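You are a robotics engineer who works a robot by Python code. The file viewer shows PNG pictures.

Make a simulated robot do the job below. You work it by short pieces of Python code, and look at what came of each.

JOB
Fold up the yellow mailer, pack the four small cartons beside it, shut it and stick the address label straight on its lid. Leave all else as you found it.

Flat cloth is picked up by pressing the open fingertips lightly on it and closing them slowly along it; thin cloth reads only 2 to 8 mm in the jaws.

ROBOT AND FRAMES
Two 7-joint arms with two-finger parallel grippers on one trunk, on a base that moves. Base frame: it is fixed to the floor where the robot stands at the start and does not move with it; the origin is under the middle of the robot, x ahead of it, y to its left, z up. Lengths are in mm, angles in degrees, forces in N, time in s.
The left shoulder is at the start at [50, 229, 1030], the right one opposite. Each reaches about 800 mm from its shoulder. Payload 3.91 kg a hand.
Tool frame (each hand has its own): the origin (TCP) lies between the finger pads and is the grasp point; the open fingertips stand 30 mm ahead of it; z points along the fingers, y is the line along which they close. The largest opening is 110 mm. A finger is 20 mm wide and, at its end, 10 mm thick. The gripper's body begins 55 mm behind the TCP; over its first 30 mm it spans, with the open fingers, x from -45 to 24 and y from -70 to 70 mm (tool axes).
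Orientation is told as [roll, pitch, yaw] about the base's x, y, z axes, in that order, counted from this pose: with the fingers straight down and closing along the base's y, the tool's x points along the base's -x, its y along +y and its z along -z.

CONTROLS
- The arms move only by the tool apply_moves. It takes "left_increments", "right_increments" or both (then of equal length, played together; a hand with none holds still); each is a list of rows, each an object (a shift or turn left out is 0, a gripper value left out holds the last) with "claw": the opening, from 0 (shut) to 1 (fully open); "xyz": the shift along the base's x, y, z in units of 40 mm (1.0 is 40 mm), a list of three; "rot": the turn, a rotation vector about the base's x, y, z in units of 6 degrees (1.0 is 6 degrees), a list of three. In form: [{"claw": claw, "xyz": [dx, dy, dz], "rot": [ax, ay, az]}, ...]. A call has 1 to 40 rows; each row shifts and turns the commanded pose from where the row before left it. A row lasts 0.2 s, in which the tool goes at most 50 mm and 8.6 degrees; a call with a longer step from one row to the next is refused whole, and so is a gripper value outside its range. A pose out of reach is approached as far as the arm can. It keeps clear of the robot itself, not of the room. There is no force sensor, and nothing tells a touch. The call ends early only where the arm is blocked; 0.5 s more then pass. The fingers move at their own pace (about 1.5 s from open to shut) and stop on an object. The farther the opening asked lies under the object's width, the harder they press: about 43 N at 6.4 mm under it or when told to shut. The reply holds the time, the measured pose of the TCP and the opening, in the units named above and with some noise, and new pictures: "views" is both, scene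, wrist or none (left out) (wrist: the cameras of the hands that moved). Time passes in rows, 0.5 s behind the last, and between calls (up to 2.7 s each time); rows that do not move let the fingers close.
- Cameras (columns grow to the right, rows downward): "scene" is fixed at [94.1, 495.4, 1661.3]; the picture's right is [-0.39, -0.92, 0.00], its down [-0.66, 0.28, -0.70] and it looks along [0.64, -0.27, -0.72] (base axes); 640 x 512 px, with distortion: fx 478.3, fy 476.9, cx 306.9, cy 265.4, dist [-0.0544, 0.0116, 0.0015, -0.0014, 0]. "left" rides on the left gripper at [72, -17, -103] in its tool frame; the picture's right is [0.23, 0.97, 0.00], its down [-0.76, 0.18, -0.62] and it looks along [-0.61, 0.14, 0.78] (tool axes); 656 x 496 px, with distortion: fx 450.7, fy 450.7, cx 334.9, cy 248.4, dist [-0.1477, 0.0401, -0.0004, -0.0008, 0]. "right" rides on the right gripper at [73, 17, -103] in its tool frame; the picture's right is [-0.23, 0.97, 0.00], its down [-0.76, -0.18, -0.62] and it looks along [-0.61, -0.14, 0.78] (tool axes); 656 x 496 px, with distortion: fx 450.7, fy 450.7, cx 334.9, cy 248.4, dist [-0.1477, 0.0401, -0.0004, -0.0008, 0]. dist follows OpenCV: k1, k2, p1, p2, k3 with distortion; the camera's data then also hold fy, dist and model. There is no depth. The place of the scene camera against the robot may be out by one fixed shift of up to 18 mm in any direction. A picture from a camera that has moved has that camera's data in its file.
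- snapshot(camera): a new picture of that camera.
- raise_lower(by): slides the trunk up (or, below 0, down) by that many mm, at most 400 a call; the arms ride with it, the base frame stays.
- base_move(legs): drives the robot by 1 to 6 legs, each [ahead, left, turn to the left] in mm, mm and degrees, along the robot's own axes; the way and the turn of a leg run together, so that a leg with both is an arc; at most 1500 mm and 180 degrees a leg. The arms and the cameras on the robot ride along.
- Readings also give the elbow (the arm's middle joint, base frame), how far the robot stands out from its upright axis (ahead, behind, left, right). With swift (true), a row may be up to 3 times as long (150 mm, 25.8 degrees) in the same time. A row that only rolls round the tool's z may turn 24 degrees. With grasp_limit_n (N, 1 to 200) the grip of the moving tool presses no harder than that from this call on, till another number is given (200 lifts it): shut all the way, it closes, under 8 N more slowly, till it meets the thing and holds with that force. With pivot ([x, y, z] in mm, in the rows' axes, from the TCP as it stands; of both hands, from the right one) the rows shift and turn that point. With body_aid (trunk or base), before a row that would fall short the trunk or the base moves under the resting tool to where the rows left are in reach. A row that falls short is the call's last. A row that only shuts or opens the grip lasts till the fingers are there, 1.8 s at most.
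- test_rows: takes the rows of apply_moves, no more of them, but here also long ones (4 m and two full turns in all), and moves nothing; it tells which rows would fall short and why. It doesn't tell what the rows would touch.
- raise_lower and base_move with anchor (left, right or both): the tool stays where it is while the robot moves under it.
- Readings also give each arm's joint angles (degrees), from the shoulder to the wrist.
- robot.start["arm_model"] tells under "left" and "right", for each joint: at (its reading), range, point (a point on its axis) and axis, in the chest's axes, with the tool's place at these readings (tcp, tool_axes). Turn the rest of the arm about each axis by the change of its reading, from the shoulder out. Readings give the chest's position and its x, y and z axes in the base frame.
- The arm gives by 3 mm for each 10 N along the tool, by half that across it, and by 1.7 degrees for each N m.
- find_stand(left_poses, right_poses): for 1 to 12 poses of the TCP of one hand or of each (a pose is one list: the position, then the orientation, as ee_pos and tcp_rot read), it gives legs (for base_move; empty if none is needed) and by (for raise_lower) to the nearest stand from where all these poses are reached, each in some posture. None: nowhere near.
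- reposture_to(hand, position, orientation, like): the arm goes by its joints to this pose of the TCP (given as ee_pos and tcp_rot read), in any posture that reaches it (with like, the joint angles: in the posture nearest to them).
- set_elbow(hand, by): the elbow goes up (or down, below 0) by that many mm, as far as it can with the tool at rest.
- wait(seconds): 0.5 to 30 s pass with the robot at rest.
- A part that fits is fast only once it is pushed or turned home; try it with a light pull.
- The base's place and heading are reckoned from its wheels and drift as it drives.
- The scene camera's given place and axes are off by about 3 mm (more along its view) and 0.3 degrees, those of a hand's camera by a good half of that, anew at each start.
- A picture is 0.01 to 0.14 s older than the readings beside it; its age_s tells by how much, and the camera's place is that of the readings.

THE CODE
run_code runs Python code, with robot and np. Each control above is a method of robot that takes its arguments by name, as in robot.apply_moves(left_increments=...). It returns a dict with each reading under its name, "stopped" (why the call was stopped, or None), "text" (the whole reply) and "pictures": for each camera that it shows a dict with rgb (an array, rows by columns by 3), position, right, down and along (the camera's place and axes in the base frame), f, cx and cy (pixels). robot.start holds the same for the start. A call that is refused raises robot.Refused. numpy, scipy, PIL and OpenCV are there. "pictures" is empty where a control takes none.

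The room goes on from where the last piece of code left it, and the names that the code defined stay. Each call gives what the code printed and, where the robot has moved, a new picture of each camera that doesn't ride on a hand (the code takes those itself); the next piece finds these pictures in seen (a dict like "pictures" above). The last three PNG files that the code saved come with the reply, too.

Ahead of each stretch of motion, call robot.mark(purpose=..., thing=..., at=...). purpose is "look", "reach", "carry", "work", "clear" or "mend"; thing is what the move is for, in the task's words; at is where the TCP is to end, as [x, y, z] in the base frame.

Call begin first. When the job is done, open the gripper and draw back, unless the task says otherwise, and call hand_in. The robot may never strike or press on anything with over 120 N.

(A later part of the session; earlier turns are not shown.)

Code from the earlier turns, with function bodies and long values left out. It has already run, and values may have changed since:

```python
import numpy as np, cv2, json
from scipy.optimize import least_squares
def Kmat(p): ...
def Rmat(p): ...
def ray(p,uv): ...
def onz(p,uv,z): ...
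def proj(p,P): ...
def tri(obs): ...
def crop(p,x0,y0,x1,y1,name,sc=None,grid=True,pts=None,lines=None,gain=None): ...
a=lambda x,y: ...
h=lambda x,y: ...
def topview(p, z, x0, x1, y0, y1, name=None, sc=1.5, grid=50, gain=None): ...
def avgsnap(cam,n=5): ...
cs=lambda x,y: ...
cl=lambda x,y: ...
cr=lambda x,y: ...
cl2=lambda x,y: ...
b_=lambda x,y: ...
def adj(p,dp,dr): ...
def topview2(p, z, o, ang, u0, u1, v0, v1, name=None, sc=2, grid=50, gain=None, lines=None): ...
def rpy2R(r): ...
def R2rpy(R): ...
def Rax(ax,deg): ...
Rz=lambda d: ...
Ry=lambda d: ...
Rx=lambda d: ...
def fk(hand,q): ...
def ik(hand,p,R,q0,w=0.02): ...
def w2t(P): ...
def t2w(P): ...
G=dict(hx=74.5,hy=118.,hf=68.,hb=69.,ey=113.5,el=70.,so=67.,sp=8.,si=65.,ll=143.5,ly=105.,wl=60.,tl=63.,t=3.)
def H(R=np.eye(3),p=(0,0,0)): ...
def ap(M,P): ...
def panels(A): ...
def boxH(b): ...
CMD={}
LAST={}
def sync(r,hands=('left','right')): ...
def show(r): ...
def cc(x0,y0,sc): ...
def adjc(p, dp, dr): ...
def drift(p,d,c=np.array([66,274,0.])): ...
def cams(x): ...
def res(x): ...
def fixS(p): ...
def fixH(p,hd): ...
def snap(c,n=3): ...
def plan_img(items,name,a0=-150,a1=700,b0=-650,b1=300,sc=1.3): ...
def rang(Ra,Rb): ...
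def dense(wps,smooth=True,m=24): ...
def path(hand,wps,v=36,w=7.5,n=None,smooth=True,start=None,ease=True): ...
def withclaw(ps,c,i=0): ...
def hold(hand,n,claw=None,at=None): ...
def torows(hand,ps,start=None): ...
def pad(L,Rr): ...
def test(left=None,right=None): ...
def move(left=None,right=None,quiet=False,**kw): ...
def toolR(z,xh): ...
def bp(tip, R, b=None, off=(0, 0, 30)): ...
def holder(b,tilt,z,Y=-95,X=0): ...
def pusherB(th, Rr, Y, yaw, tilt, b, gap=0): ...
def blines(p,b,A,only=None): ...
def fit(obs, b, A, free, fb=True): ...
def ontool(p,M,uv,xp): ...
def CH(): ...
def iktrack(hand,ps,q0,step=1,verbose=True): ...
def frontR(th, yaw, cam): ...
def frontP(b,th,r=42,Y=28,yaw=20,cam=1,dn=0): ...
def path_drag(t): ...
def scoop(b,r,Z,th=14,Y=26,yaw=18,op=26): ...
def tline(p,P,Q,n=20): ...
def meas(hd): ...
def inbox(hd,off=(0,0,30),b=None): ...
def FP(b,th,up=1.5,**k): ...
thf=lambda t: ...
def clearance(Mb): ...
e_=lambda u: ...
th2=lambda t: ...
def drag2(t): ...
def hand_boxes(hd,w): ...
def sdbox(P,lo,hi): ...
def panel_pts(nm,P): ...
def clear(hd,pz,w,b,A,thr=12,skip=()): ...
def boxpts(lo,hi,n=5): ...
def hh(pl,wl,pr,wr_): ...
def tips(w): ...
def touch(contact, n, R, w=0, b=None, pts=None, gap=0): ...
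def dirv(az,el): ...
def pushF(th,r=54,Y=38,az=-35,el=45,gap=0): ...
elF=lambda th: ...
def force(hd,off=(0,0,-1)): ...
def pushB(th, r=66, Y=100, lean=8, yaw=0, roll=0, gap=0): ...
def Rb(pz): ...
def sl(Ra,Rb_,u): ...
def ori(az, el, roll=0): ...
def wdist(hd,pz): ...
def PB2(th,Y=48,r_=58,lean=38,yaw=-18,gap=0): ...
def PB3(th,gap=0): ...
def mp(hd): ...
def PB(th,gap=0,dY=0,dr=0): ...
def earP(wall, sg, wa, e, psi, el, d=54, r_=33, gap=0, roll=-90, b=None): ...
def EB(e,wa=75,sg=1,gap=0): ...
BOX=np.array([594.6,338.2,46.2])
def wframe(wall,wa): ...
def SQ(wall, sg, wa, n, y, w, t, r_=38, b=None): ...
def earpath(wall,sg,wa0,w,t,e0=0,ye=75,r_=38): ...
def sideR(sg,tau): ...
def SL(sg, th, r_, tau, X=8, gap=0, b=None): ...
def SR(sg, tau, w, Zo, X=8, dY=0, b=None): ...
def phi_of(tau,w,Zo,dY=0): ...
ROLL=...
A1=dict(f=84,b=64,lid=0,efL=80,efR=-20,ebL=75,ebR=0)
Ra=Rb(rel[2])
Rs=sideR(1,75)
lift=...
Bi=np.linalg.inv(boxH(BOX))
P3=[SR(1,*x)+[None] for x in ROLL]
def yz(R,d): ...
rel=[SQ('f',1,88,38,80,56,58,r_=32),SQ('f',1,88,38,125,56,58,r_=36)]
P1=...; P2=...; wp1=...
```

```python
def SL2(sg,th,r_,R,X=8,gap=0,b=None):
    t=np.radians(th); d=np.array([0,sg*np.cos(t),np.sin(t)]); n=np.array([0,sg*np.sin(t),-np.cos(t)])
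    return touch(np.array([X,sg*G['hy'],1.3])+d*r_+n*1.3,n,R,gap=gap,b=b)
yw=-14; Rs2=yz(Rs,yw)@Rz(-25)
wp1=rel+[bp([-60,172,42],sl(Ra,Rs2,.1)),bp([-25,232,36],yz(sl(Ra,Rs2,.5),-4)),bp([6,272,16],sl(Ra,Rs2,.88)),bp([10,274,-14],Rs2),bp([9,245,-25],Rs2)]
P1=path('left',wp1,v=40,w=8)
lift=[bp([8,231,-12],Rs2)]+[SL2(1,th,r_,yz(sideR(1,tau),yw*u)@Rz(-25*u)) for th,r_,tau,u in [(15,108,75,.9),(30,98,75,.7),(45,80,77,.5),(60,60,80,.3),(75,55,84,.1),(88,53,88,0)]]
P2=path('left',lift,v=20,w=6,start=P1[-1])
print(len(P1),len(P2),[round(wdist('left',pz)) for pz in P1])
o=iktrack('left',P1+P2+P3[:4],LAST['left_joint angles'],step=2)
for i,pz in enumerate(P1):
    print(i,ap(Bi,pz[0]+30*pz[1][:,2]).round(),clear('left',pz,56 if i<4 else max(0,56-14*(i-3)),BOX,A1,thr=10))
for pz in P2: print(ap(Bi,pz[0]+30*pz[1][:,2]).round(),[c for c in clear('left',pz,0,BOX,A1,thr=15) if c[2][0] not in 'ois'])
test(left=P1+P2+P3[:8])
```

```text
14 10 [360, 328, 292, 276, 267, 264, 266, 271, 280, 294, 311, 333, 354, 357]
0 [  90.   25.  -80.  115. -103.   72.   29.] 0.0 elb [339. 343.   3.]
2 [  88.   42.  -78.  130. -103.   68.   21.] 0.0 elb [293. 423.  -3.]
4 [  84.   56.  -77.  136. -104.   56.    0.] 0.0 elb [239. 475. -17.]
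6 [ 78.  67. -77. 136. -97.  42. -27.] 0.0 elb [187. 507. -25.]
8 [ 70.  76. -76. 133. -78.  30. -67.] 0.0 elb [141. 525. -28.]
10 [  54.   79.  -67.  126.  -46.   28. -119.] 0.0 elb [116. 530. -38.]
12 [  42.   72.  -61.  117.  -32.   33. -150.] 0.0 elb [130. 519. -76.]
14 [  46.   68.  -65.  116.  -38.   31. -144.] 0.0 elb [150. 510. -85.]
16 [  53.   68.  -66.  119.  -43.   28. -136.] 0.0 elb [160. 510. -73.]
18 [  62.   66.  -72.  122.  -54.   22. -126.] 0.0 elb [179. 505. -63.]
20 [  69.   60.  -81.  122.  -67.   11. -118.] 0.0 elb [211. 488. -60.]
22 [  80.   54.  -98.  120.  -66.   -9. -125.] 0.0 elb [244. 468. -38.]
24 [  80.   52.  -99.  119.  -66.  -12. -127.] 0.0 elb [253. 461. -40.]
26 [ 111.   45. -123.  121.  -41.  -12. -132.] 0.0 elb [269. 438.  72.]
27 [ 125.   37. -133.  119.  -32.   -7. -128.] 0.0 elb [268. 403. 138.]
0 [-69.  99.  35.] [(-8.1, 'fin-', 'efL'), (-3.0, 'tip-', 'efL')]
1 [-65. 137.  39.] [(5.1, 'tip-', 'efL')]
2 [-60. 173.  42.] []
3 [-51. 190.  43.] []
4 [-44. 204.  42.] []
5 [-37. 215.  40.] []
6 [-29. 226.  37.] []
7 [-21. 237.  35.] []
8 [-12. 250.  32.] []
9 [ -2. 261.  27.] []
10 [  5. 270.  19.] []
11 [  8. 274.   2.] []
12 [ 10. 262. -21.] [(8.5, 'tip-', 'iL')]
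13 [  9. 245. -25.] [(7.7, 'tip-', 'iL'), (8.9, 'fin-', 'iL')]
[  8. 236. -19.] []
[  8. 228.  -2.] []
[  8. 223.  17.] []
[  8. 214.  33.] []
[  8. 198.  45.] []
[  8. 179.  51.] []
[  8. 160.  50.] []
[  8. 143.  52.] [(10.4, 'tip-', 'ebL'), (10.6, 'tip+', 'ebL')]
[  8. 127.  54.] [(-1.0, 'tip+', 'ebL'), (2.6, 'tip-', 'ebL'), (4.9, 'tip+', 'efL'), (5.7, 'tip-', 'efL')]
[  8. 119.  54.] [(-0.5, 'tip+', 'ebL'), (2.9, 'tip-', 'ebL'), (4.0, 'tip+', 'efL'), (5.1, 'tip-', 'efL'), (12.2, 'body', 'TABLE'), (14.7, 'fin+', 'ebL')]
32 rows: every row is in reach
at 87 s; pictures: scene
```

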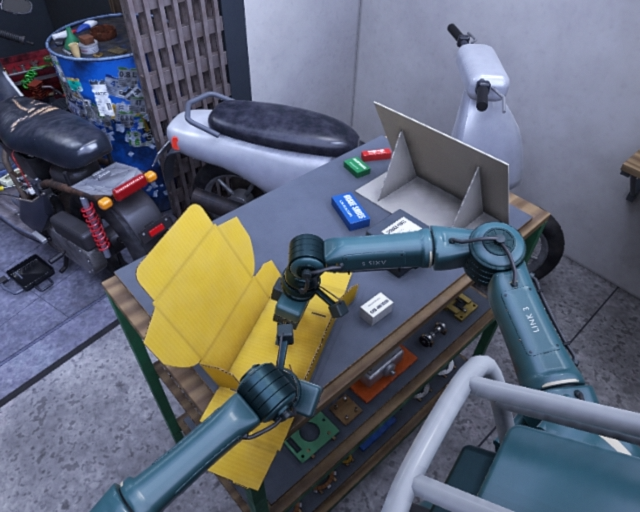

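```python
robot.mark(purpose='reach',thing='left side wall of the mailer',at=[float(v) for v in P1[-1][0]])
rows=hold('left',1,56)+[list(p) for p in P1]
rows[4][2]=0
r=move(left=rows,grasp_limit_n=200)
print(force('right'),force('left'))
Sc=snap('scene'); Lc=snap('left')
crop(Sc,120,190,400,512,'s.png',3,lines=blines(Sc,BOX,A1))
crop(Lc,0,0,656,496,'l.png',1.5,lines=blines(Lc,BOX,A1))
```

```text
t 91.1 stopped None
left [409.4 538.1 840.6] [-73.8  23.8  39. ] w 0.2 err [ 0.84 -0.69 -4.16] [-0.01 -0.38  0.03] q [  45.   70.  -66.  116.  -34.   31. -150.] elb [ 37. 808. 951.]
right [637.5 301.8 894.8] [  0.1 -10.3  46.9] w 75.4 err [-1.28  1.02  5.69] [ 0.29 -0.13  0.11] q [ 109.   33. -110.   84.  -76.   73. -160.] elb [ 478.   14. 1111.]
[ 2.84 10.95 22.89] [  1.98  -1.56 -19.54]
at 91 s; pictures: scene, s.png, l.png
```

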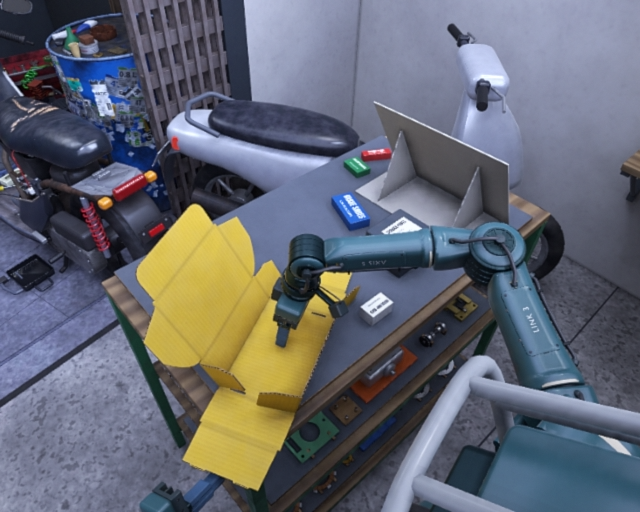

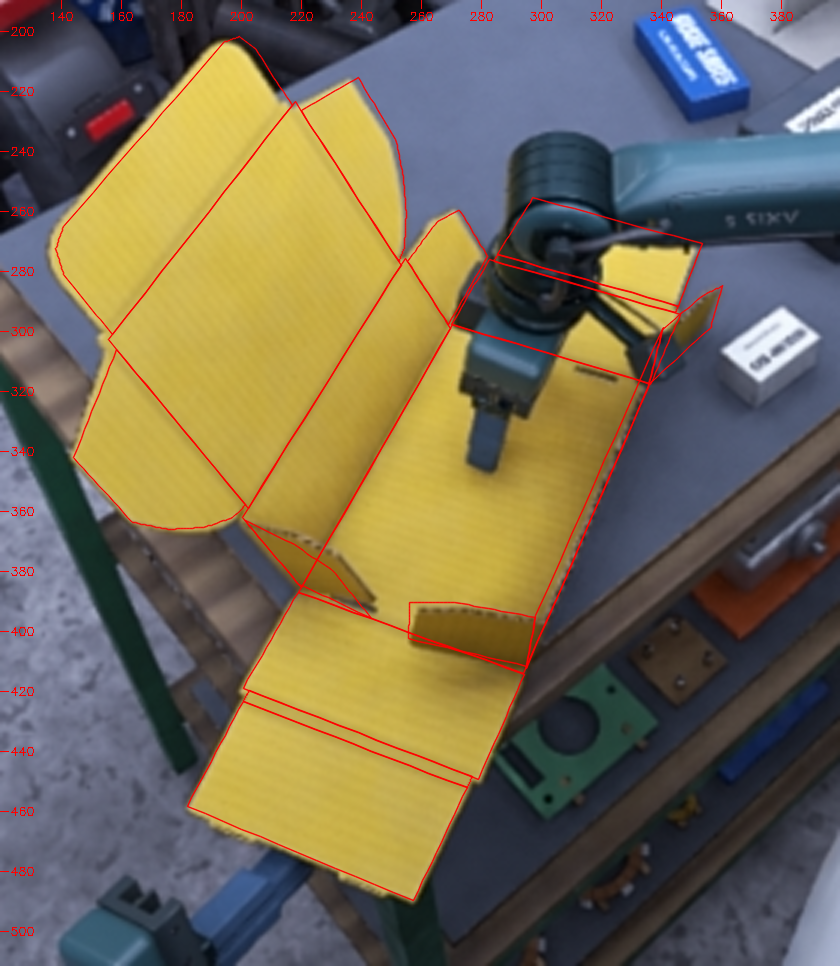

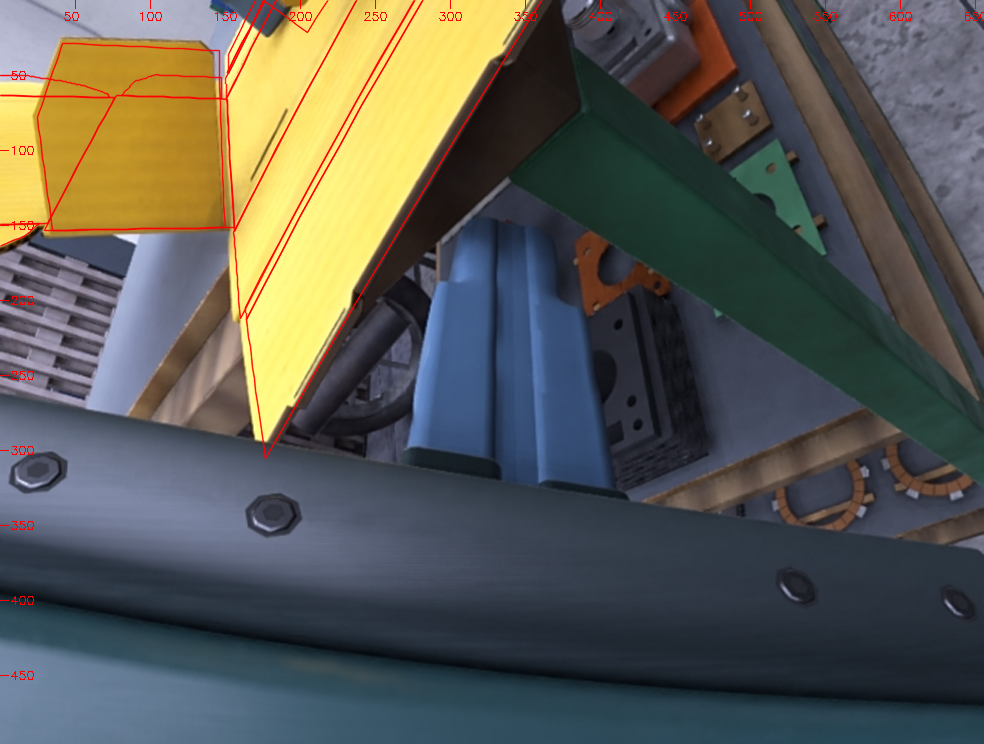

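```python
P2=path('left',lift,v=20,w=6)
o=iktrack('left',P2+P3,LAST['left_joint angles'],step=2)
test(left=P2+P3)
```

```text
0 [  48.   69.  -67.  116.  -36.   30. -146.] 0.0 elb [152. 511. -82.]
2 [  55.   69.  -69.  119.  -41.   28. -137.] 0.0 elb [161. 511. -69.]
4 [  64.   66.  -74.  122.  -53.   21. -127.] 0.0 elb [180. 505. -58.]
6 [  71.   60.  -84.  122.  -64.   10. -120.] 0.0 elb [212. 488. -54.]
8 [  79.   54.  -97.  120.  -65.   -8. -127.] 0.0 elb [244. 468. -40.]
10 [  79.   52.  -98.  119.  -65.  -11. -129.] 0.0 elb [253. 461. -42.]
12 [ 111.   45. -123.  121.  -40.  -11. -133.] 0.0 elb [269. 438.  71.]
14 [ 134.   27. -138.  115.  -26.    2. -123.] 0.0 elb [262. 359. 187.]
16 [ 141.   12. -141.  103.  -22.   24. -115.] 0.0 elb [255. 279. 228.]
18 [ 140.    0. -142.   90.  -20.   43. -112.] 0.0 elb [263. 217. 226.]
20 [ 137.   -6. -144.   82.  -20.   54. -111.] 0.0 elb [270. 185. 215.]
22 [ 136.   -8. -145.   80.  -20.   59. -110.] 0.0 elb [273. 172. 208.]
23 [ 136.   -9. -145.   79.  -21.   61. -110.] 0.0 elb [275. 168. 206.]
24 rows: every row is in reach
at 91 s; pictures: scene
```

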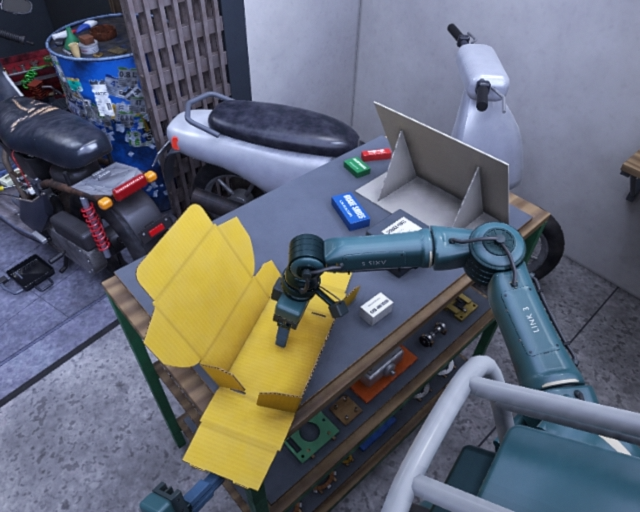

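```python
def SRb(sg,tau,w,Zo,be=0,X=8,dY=0,b=None):
    R=sideR(sg,tau)@Ry(be); c=np.array([0,sg*np.cos(np.radians(tau)),-np.sin(np.radians(tau))]); z0=sideR(sg,tau)[:,2]
    return bp(np.array([X,sg*(G['hy']+1.3+dY),Zo])-c*w/2-z0*10*abs(np.sin(np.radians(be))),R,b)
print((sideR(1,88)@Ry(12))[:,2])
for be in (8,14):
    lift=[bp([8,231,-12],Rs2)]+[SL2(1,th,r_,sideR(1,tau)@Ry(be+(14-be)*u)@Rz(-25*u)) for th,r_,tau,u in [(15,108,75,.9),(30,98,75,.7),(45,80,77,.5),(60,60,80,.3),(75,55,82,.1),(88,53,85,0)]]
    P2=path('left',lift,v=20,w=6)
    P3=[SRb(1,tau,w,Zo,be*np.clip((tau-30)/45,0,1))+[None] for tau,w,Zo in [(85,10,54),(82,30,54)]+ROLL[2:]]
    print('be',be); o=iktrack('left',P2+P3,LAST['left_joint angles'],step=2)
```

```text
[-0.21 -0.98 -0.03]
be 8
0 [  48.   69.  -67.  116.  -36.   30. -146.] 0.0 elb [152. 511. -82.]
2 [  55.   68.  -69.  118.  -39.   29. -136.] 0.0 elb [163. 510. -71.]
4 [  61.   65.  -71.  120.  -47.   26. -130.] 0.0 elb [182. 503. -64.]
6 [  63.   59.  -73.  118.  -52.   20. -132.] 0.0 elb [209. 485. -75.]
8 [  60.   53.  -72.  115.  -57.   14. -139.] 0.0 elb [229. 464. -96.]
10 [  60.   50.  -71.  114.  -58.   13. -141.] 0.0 elb [ 236.  456. -101.]
12 [  84.   51.  -90.  115.  -68.   13. -117.] 0.0 elb [260. 457. -24.]
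14 [ 103.   42. -101.  112.  -83.   30.  -85.] 0.0 elb [287. 423.  53.]
16 [ 112.   29. -103.  102.  -77.   50.  -80.] 0.0 elb [312. 364. 100.]
18 [ 113.   18. -105.   90.  -69.   67.  -84.] 0.0 elb [329. 304. 115.]
20 [ 113.   11. -106.   82.  -66.   76.  -86.] 0.0 elb [335. 270. 115.]
22 [ 113.    9. -107.   80.  -65.   80.  -87.] 0.0 elb [338. 258. 114.]
23 [ 113.    8. -108.   79.  -65.   81.  -87.] 0.0 elb [338. 254. 114.]
be 14
0 [  48.   69.  -67.  116.  -36.   30. -146.] 0.0 elb [152. 511. -82.]
2 [  55.   68.  -68.  118.  -39.   30. -136.] 0.0 elb [164. 509. -72.]
4 [  60.   64.  -69.  118.  -44.   29. -133.] 0.0 elb [184. 501. -68.]
6 [  60.   58.  -69.  115.  -47.   26. -137.] 0.0 elb [212. 481. -84.]
8 [  56.   50.  -65.  111.  -49.   24. -149.] 0.0 elb [ 230.  456. -112.]
10 [  55.   48.  -64.  109.  -49.   24. -151.] 0.0 elb [ 237.  447. -118.]
12 [  72.   49.  -76.  110.  -58.   25. -131.] 0.0 elb [259. 450. -62.]
14 [ 95.  43. -91. 110. -79.  36. -93.] 0.0 elb [290. 425.  20.]
16 [106.  30. -96. 102. -80.  55. -80.] 0.0 elb [318. 367.  75.]
18 [109.  18. -99.  90. -74.  71. -82.] 0.0 elb [335. 308.  95.]
20 [ 109.   12. -101.   82.  -71.   79.  -84.] 0.0 elb [342. 275.  97.]
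22 [ 109.   10. -102.   80.  -70.   83.  -85.] 0.0 elb [343. 263.  96.]
23 [ 109.    9. -103.   79.  -70.   85.  -86.] 0.0 elb [344. 259.  96.]
at 91 s; pictures: none, as the robot has not moved
```

```python
be=12
lift=[bp([8,231,-12],Rs2)]+[SL2(1,th,r_,sideR(1,tau)@Ry(be+(14-be)*u)@Rz(-25*u)) for th,r_,tau,u in [(15,108,75,.9),(30,98,75,.7),(45,80,77,.5),(60,60,80,.3),(75,55,82,.1),(88,53,85,0)]]
P2=path('left',lift,v=20,w=6)
robot.mark(purpose='work',thing='left side wall of the mailer',at=[float(v) for v in P2[-1][0]])
r=move(left=P2)
print(force('right'),force('left'),inbox('left')[0])
A2={**A1,'oL':88,'efL':88,'ebL':88}
Sc=snap('scene'); Lc=snap('left')
crop(Sc,120,190,400,512,'s.png',3,lines=blines(Sc,BOX,A2))
crop(Lc,0,0,656,496,'l.png',1.5,lines=blines(Lc,BOX,A2))
```

```text
t 93.4 stopped None
left [495.2 455.4 918. ] [-85.5   1.   34.4] w 0.2 err [-0.33  2.47 -0.67] [-0.3  -0.25  0.16] q [  57.   50.  -67.  111.  -48.   20. -152.] elb [141. 780. 914.]
right [637.8 301.6 894.8] [  0.1 -10.3  46.9] w 75.3 err [-0.98  0.82  5.69] [ 0.29 -0.13  0.11] q [ 109.   33. -110.   84.  -76.   74. -160.] elb [ 480.   11. 1113.]
[ 3.26  8.58 22.92] [8.81 5.66 1.54] [  9.64 123.6   53.65]
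at 93 s; pictures: scene, s.png, l.png
```

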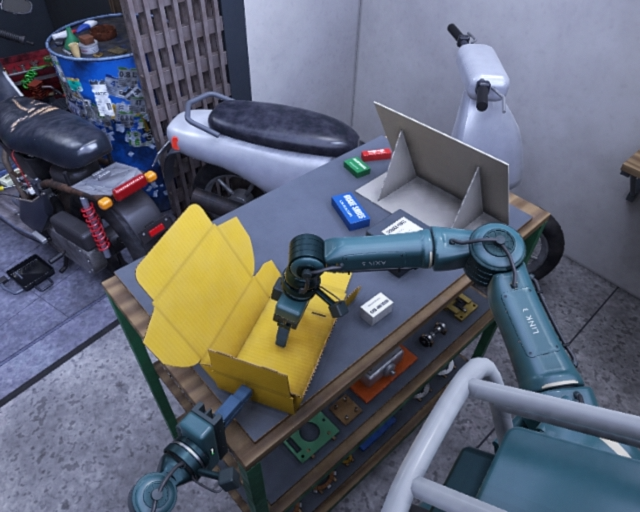

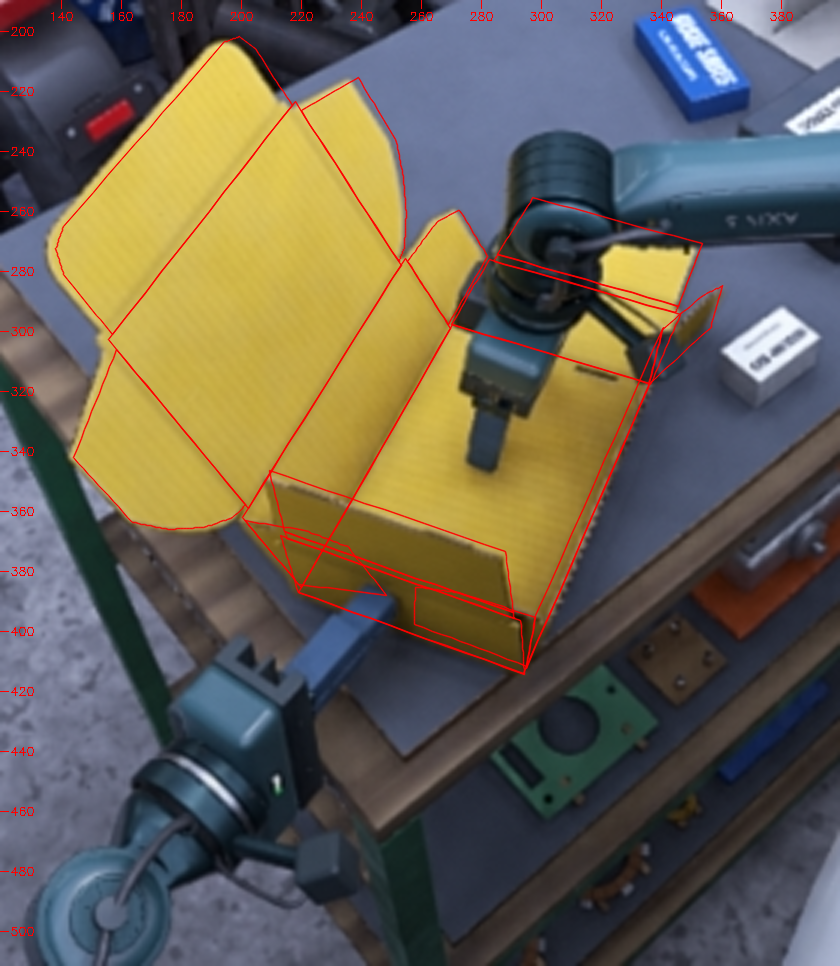

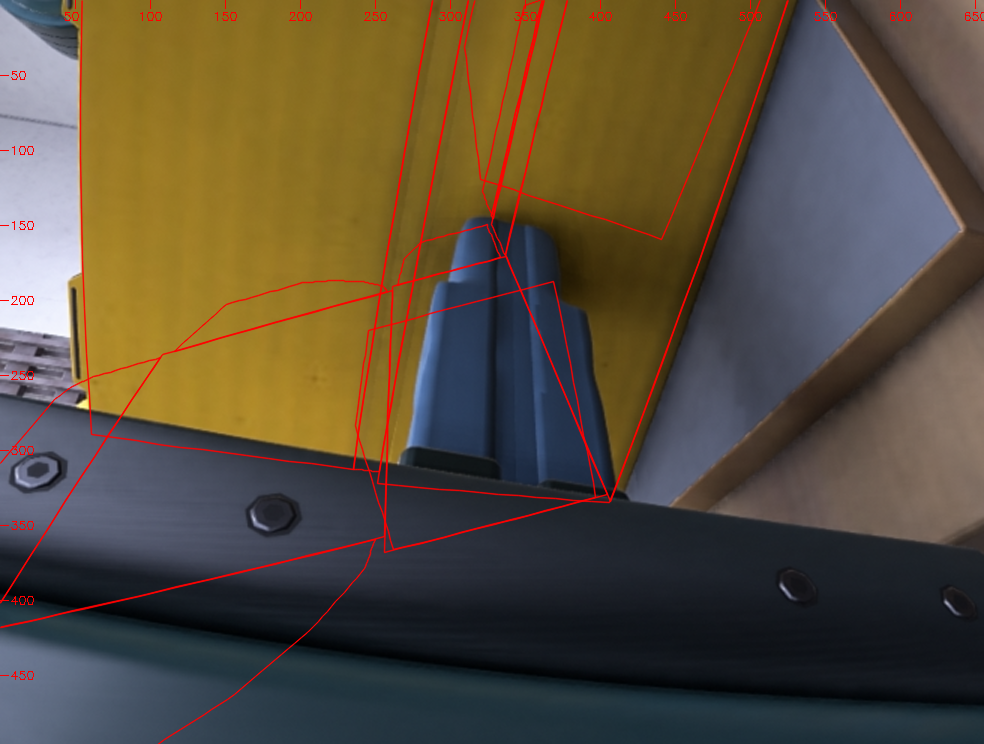

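```python
crop(Lc,200,0,560,340,'l.png',3,gain=.6)
crop(Sc,190,330,320,430,'s.png',8)
Rc=snap('right')
print(Lc['position'],ap(Bi,Lc['position']))
```

```text
[377.09 495.81 942.49] [-36.79 266.08  80.49]
at 93 s; pictures: l.png, s.png
```

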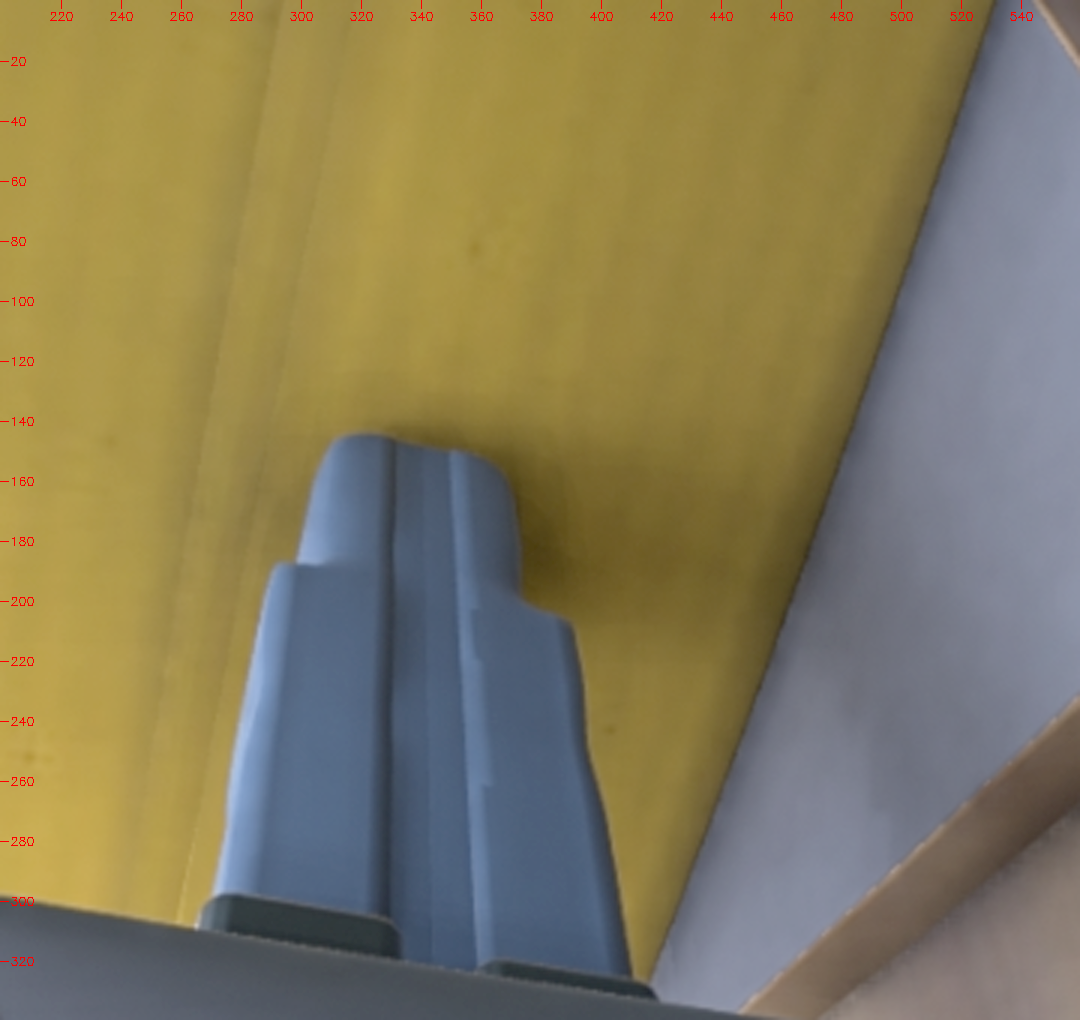

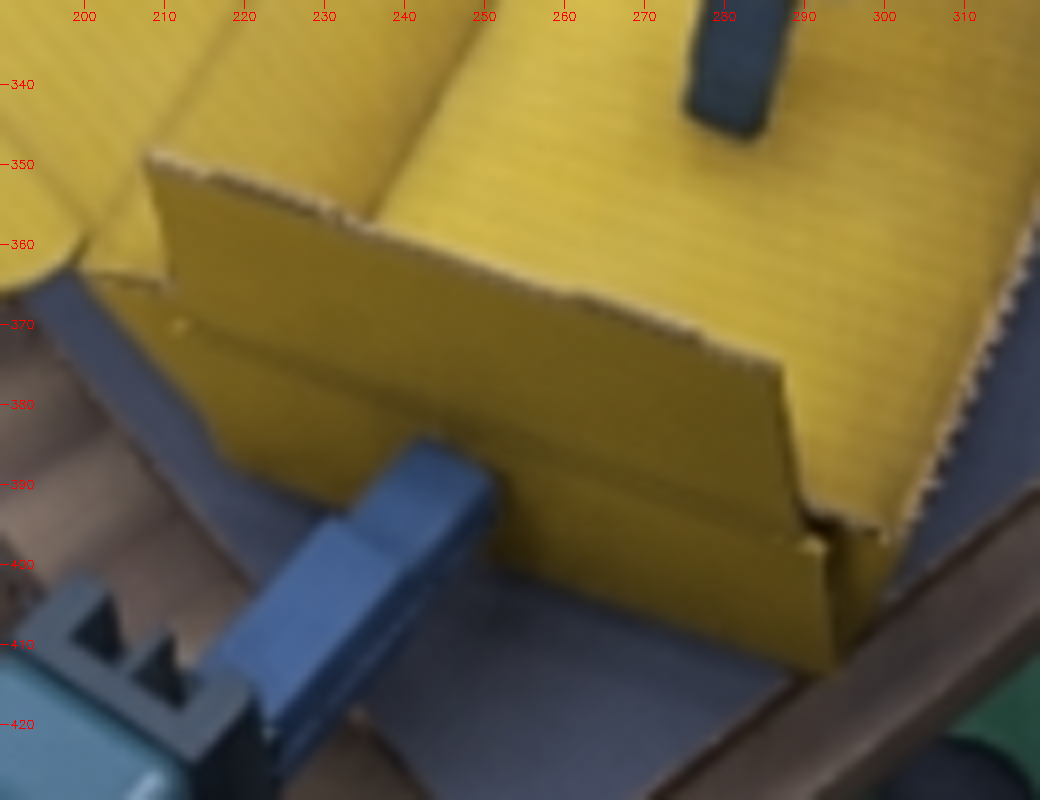

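```python
def rollrows(sg,tab,be=12,dY=-2.5,X=8,b=None):
    out=[]; wl=None
    for tau,w,Zo in tab:
        out.append(SRb(sg,tau,w,Zo,be*np.clip((tau-30)/45,0,1),X=X,dY=dY,b=b)+[w if w!=wl else None]); wl=w
    return out
T1=[(85,10,54),(83,24,54),(80,38,54),(75,50,53),(68,54,52),(60,54,51.5),(52,54,51),(44,54,50),(37,54,48.5)]
P3=rollrows(1,T1)
print([phi_of(*t_) for t_ in T1])
robot.mark(purpose='work',thing='left inner wall of the mailer',at=[float(v) for v in P3[-1][0]])
r=move(left=P3)
print(force('right'),force('left'),inbox('left')[0])
A2={**A1,'f':80,'oL':90,'efL':90,'ebL':90,'sL':42,'iL':42}
Sc=snap('scene'); Lc=snap('left')
crop(Sc,120,190,400,512,'s.png',3,lines=blines(Sc,BOX,A2))
crop(Lc,0,0,656,496,'l.png',1.5,gain=.7)
```

```text
[(np.float64(0.0), 5), (np.float64(34.0), 1), (np.float64(20.0), 16), (np.float64(25.0), 27), (np.float64(36.0), 31), (np.float64(48.0), 32), (np.float64(60.0), 34), (np.float64(72.0), 36), (np.float64(83.0), 38)]
t 95.6 stopped None
left [520.4 421.5 953.8] [-37.5   1.   45.2] w 54.6 err [-0.31  0.01  2.84] [ 0.01 -0.69  0.13] q [ 117.   30. -110.  104.  -71.   42.  -84.] elb [ 237.  718. 1154.]
right [638.1 301.2 896.4] [  0.  -10.3  46.9] w 75.3 err [-0.68  0.42  7.29] [ 0.22 -0.21  0.09] q [ 109.   33. -110.   84.  -76.   73. -160.] elb [ 480.   13. 1113.]
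[ 3.64  5.3  28.36] [-1.76 -4.88 17.11] [ 8.03 92.96 68.  ]
at 96 s; pictures: scene, s.png, l.png
```

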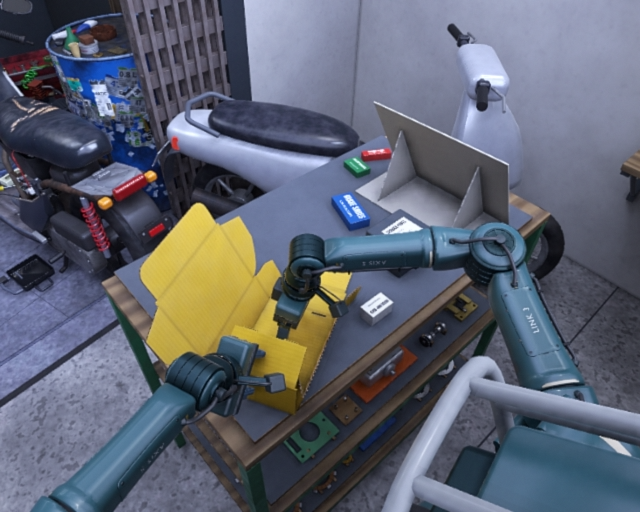

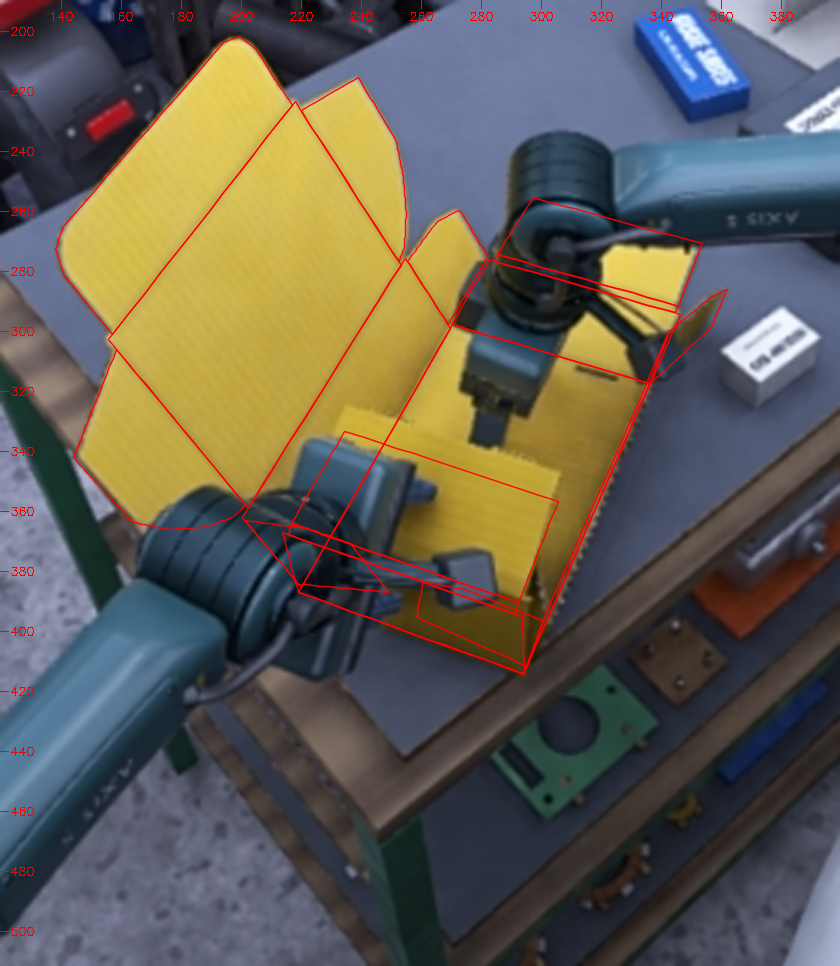

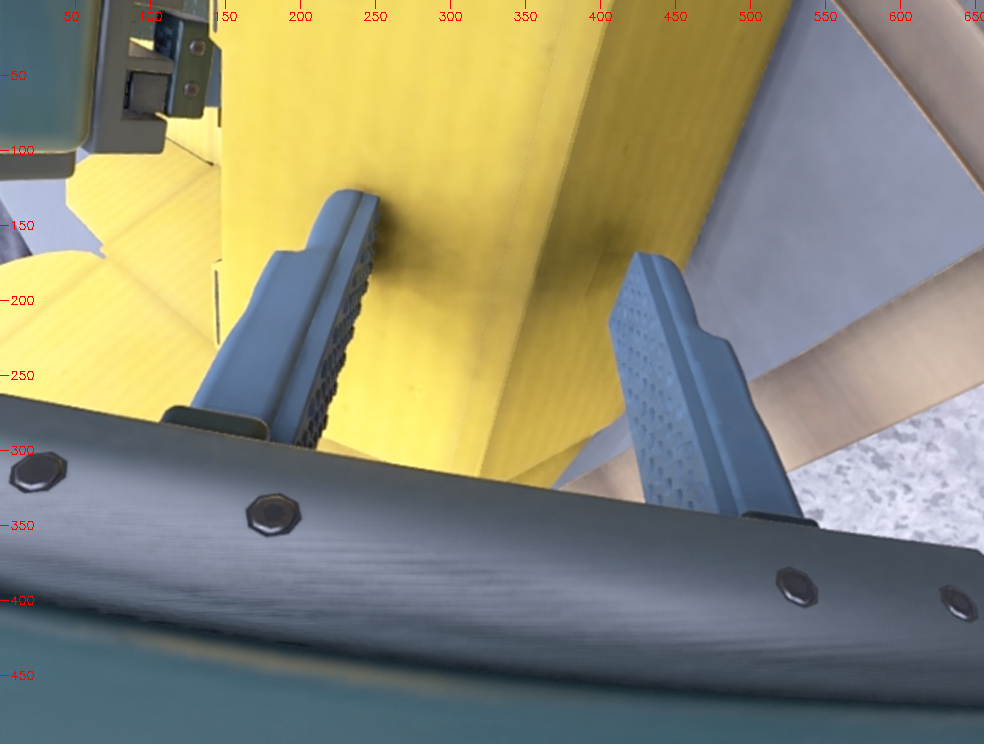

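```python
crop(Sc,210,310,330,430,'s.png',8)
crop(Lc,120,0,560,340,'l.png',2.5)
```

```text
at 96 s; pictures: s.png, l.png
```

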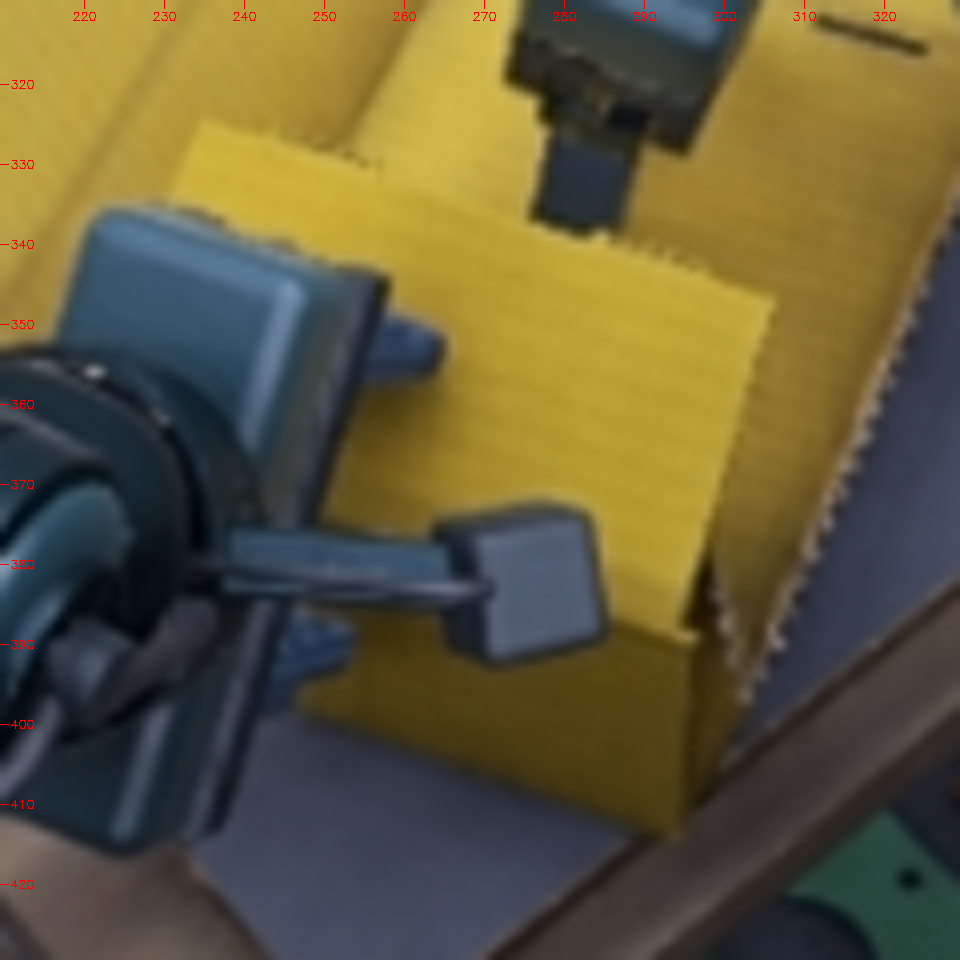

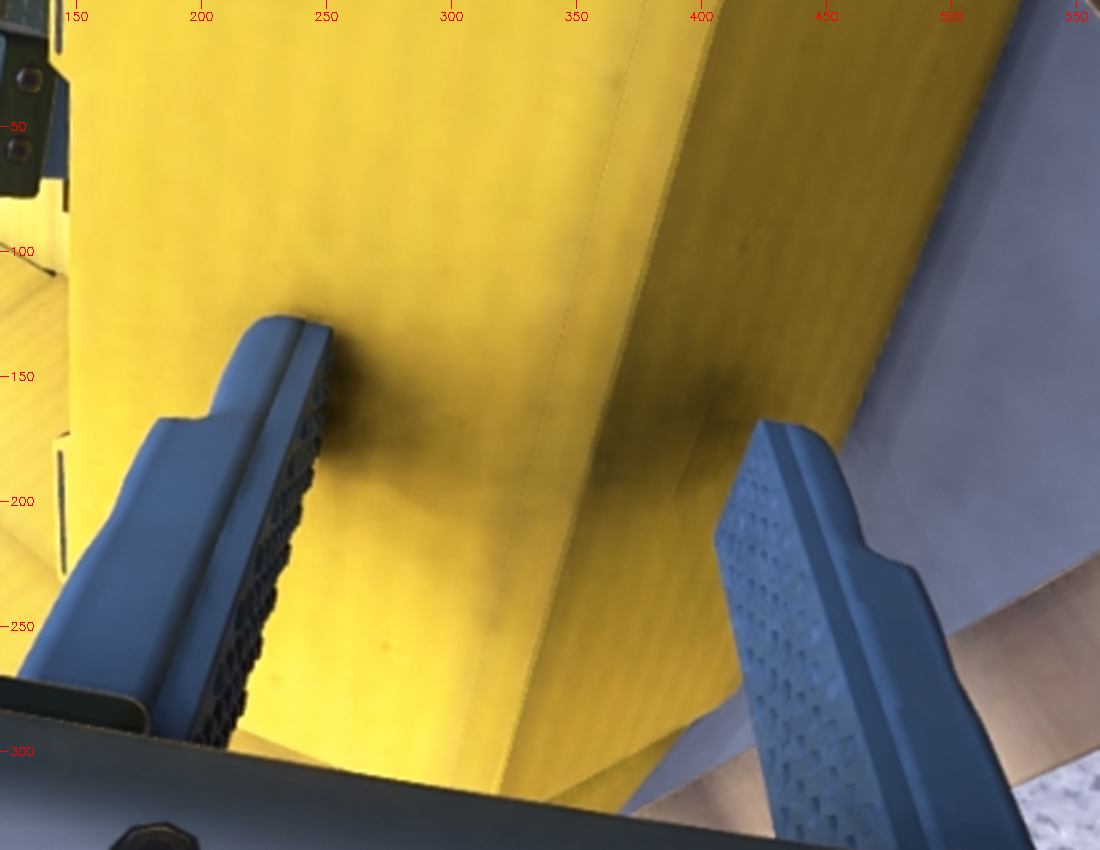

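```python
def fit2(obs,lobs,b,A,free,fb=False):
    # lobs: (cam, uv, panel, local p0, local p1): pixel lies on that line
    def unpack(x):
        bb=x[:3] if fb else b; AA=dict(A); AA.update(zip(free,x[3:])); return bb,AA
    def f(x):
        bb,AA=unpack(x);Pn=panels(AA);r=[]
        L3=lambda l:list(l)+[0]*(3-len(l))
        for cam,uv,pn,l in obs: r+=list(proj(cam,ap(boxH(bb)@Pn[pn][0],L3(l)))[0]-np.array(uv))
        for cam,uv,pn,l0,l1 in lobs:
            M=boxH(bb)@Pn[pn][0]; o=np.array(cam['position'],float); n=np.cross(ap(M,L3(l0))-o,ap(M,L3(l1))-o); n/=np.linalg.norm(n)
            d=np.ravel(ray(cam,uv)); r.append(450*n@d/np.linalg.norm(d))
        return np.r_[r,1e-3*(x-x0)]
    x0=np.r_[b,[A.get(k,0) for k in free]].astype(float)
    so=least_squares(f,x0); bb,AA=unpack(so.x)
    print('box',np.array(bb).round(1),{k:round(float(AA[k]),1) for k in free},'res',np.round(so.fun[:2*len(obs)+len(lobs)],1))
    return np.array(bb),AA
cc(210,310,8)
obs=[(Sc,h(775,300),'iL',(-69,66)),(Sc,h(198,122),'iL',(69,66)),(Sc,h(697,637),'oL',(-75,68)),(Sc,h(683,837),'oL',(-75,0)),(Sc,h(745,697),'f',(-68,112))]
cc(120,0,2.5)
lobs=[(Lc,h(718,0),'oL',(0,68),(1,68)),(Lc,h(503,790),'oL',(0,68),(1,68)),(Lc,h(645,0),'iL',(0,0),(1,0)),(Lc,h(470,720),'iL',(0,0),(1,0)),(Lc,h(70,100),'iL',(0,66),(1,66)),(Lc,h(70,400),'iL',(0,66),(1,66)),(Lc,h(1020,0),'oL',(0,0),(1,0)),(Lc,h(848,440),'oL',(0,0),(1,0))]
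b2,A2=fit2(obs,lobs,BOX,A2,['oL','sL','iL','f'],fb=True)
b2,A2=fit2(obs,lobs,BOX,A2,['oL','sL','iL','f'],fb=False)
```

```text
box [627.8 347.6  46.8] {'oL': 116.7, 'sL': 367.6, 'iL': -356.1, 'f': 32.9} res [-92.7 178.7 124.3 245.9 -59.3  50.1 -57.7 -18.1 -58.3  50.1 -46.2  -8.9 -33.3  -0.6  20.4  34.5 -29.7 -25.1]
box [594.6 338.2  46.2] {'oL': 127.7, 'sL': 359.4, 'iL': -360.5, 'f': 45.7} res [-78.5 189.4 137.6 255.4 -45.4  60.8 -46.9  -4.1 -51.6  59.9 -17.8   4.1  -4.8  14.3  45.6  56.   11.4   8.8]
at 96 s; pictures: none, as the robot has not moved
```

```python
A2={**A1,'f':80,'oL':95,'efL':95,'ebL':95,'sL':35,'iL':35}
h=cc(210,310,8)
obs=[(Sc,h(775,300),'iL',(-69,66)),(Sc,h(198,122),'iL',(69,66)),(Sc,h(697,637),'oL',(-75,68)),(Sc,h(683,837),'oL',(-75,0)),(Sc,h(745,697),'f',(-68,112))]
h=cc(120,0,2.5)
lobs=[(Lc,h(718,0),'oL',(0,68),(1,68)),(Lc,h(503,790),'oL',(0,68),(1,68)),(Lc,h(645,0),'iL',(0,0),(1,0)),(Lc,h(470,720),'iL',(0,0),(1,0)),(Lc,h(70,100),'iL',(0,66),(1,66)),(Lc,h(70,400),'iL',(0,66),(1,66)),(Lc,h(1020,0),'oL',(0,0),(1,0)),(Lc,h(848,440),'oL',(0,0),(1,0))]
b2,A3=fit2(obs,lobs,BOX,A2,['oL','sL','iL','f'],fb=True)
b2,A3=fit2(obs,lobs,BOX,A2,['oL','sL','iL','f'],fb=False)
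```

```text
box [593.9 340.9  47.4] {'oL': 101.0, 'sL': 48.5, 'iL': 4.7, 'f': 77.7} res [ 0.2 -0.  -0.3  0.2 -0.   0.4 -0.3  0.6 -0.1  0.3 -0.8 -0.9  0.6  1.  -0.2  0.2 -0.1 -0.2]
box [594.6 338.2  46.2] {'oL': 98.9, 'sL': 50.6, 'iL': 5.1, 'f': 77.1} res [ 0.4  0.7  0.5 -0.3 -0.7  0.9 -0.6  0.  -0.   0.1  1.6 -4.3  2.8 -2.   0.4 -0.6 -2.9 -5.9]
at 96 s; pictures: none, as the robot has not moved
```

```python
b2=np.array([593.9,340.9,47.4]); A3={**A3,'oL':101,'sL':48.5,'iL':4.7,'f':77.7}
L=[]
for e in (90,105,120,135):
    L+=blines(Sc,b2,{**A3,'efL':e},only=['efL'])
crop(Sc,270,350,330,420,'s.png',14,lines=L)
crop(Sc,270,350,330,420,'s2.png',14,gain=.6)
Rc=snap('right'); crop(Rc,0,0,656,496,'r.png',1.5)
```

```text
at 96 s; pictures: s.png, s2.png, r.png
```

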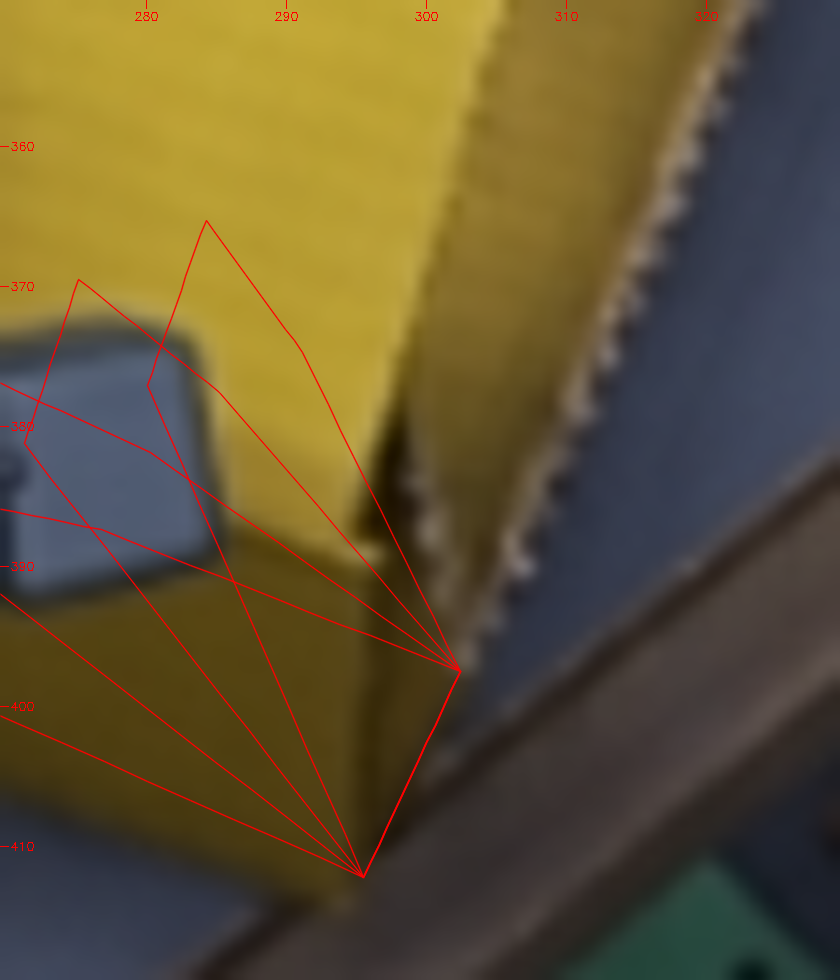

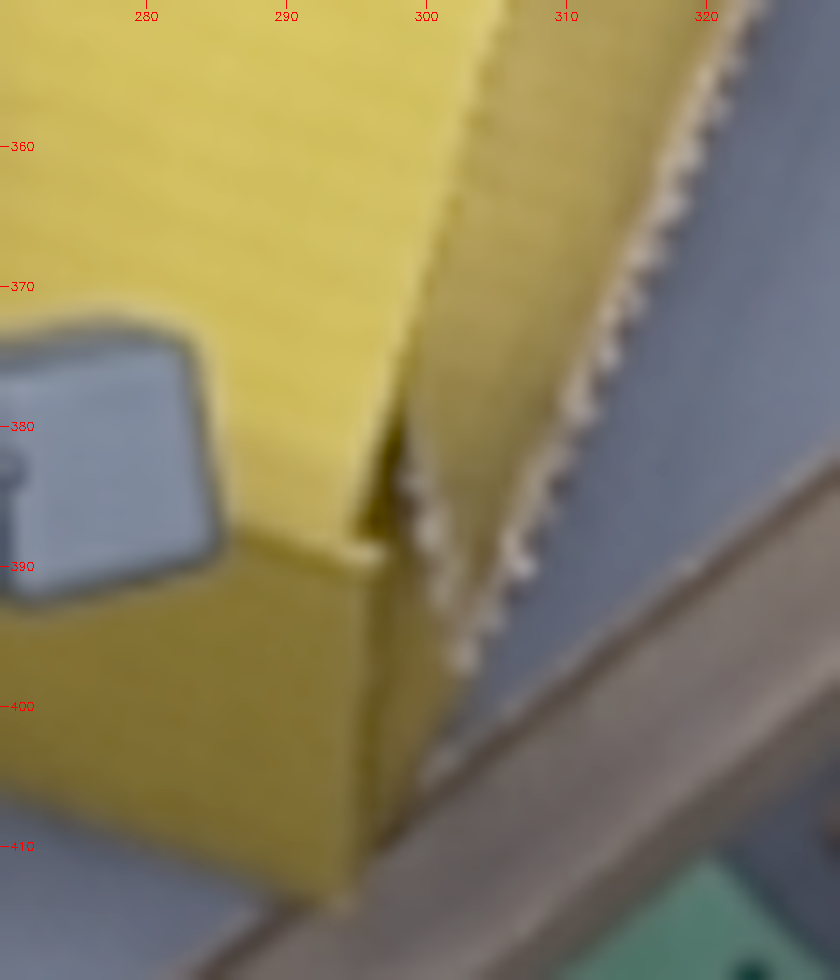

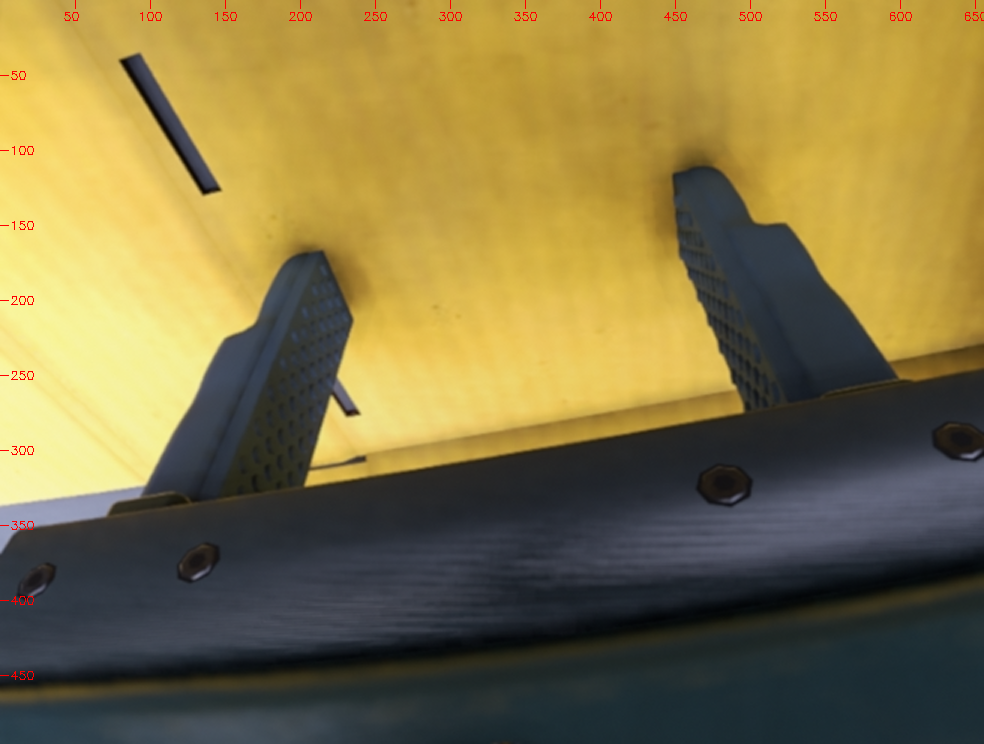

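```python
def Pin(ph,d):
    f=np.radians(ph); u=np.array([-np.sin(f),np.cos(f)]); n=np.array([np.cos(f),np.sin(f)])
    return (np.array([115.5,69.3])+d*u if ph<=90 else np.array([108.5,69.3])+(d-7)*u)+1.3*n
def tw(ph,d,Zo,dY=0):
    p=Pin(ph,d); v=np.array([116.8,Zo])-p
    return float(np.degrees(np.arctan2(-v[1],v[0]))),float(np.hypot(*v)),Zo
for a_ in [(72,35,55),(90,35,48),(110,36,45),(130,37,42),(150,38,40),(165,38,39),(180,38,38)]: print(a_,np.round(tw(*a_),1))
BOX=np.array([594.2,339.6,46.8]); Bi=np.linalg.inv(boxH(BOX))
print(inbox('left',(0,-27.3,30))[0],inbox('left',(0,27.3,30))[0])
```

```text
(72, 35, 55) [37.6 43.2 55. ]
(90, 35, 48) [31.9 42.8 48. ]
(110, 36, 45) [23.4 39.2 45. ]
(130, 37, 42) [15.7 33.4 42. ]
(150, 38, 40) [ 7.1 25.1 40. ]
(165, 38, 39) [ 2.3 17.6 39. ]
(180, 38, 38) [ 1.8  9.6 38. ]
[ 7.94 69.96 84.62] [  8.57 113.28  51.39]
at 96 s; pictures: none, as the robot has not moved
```

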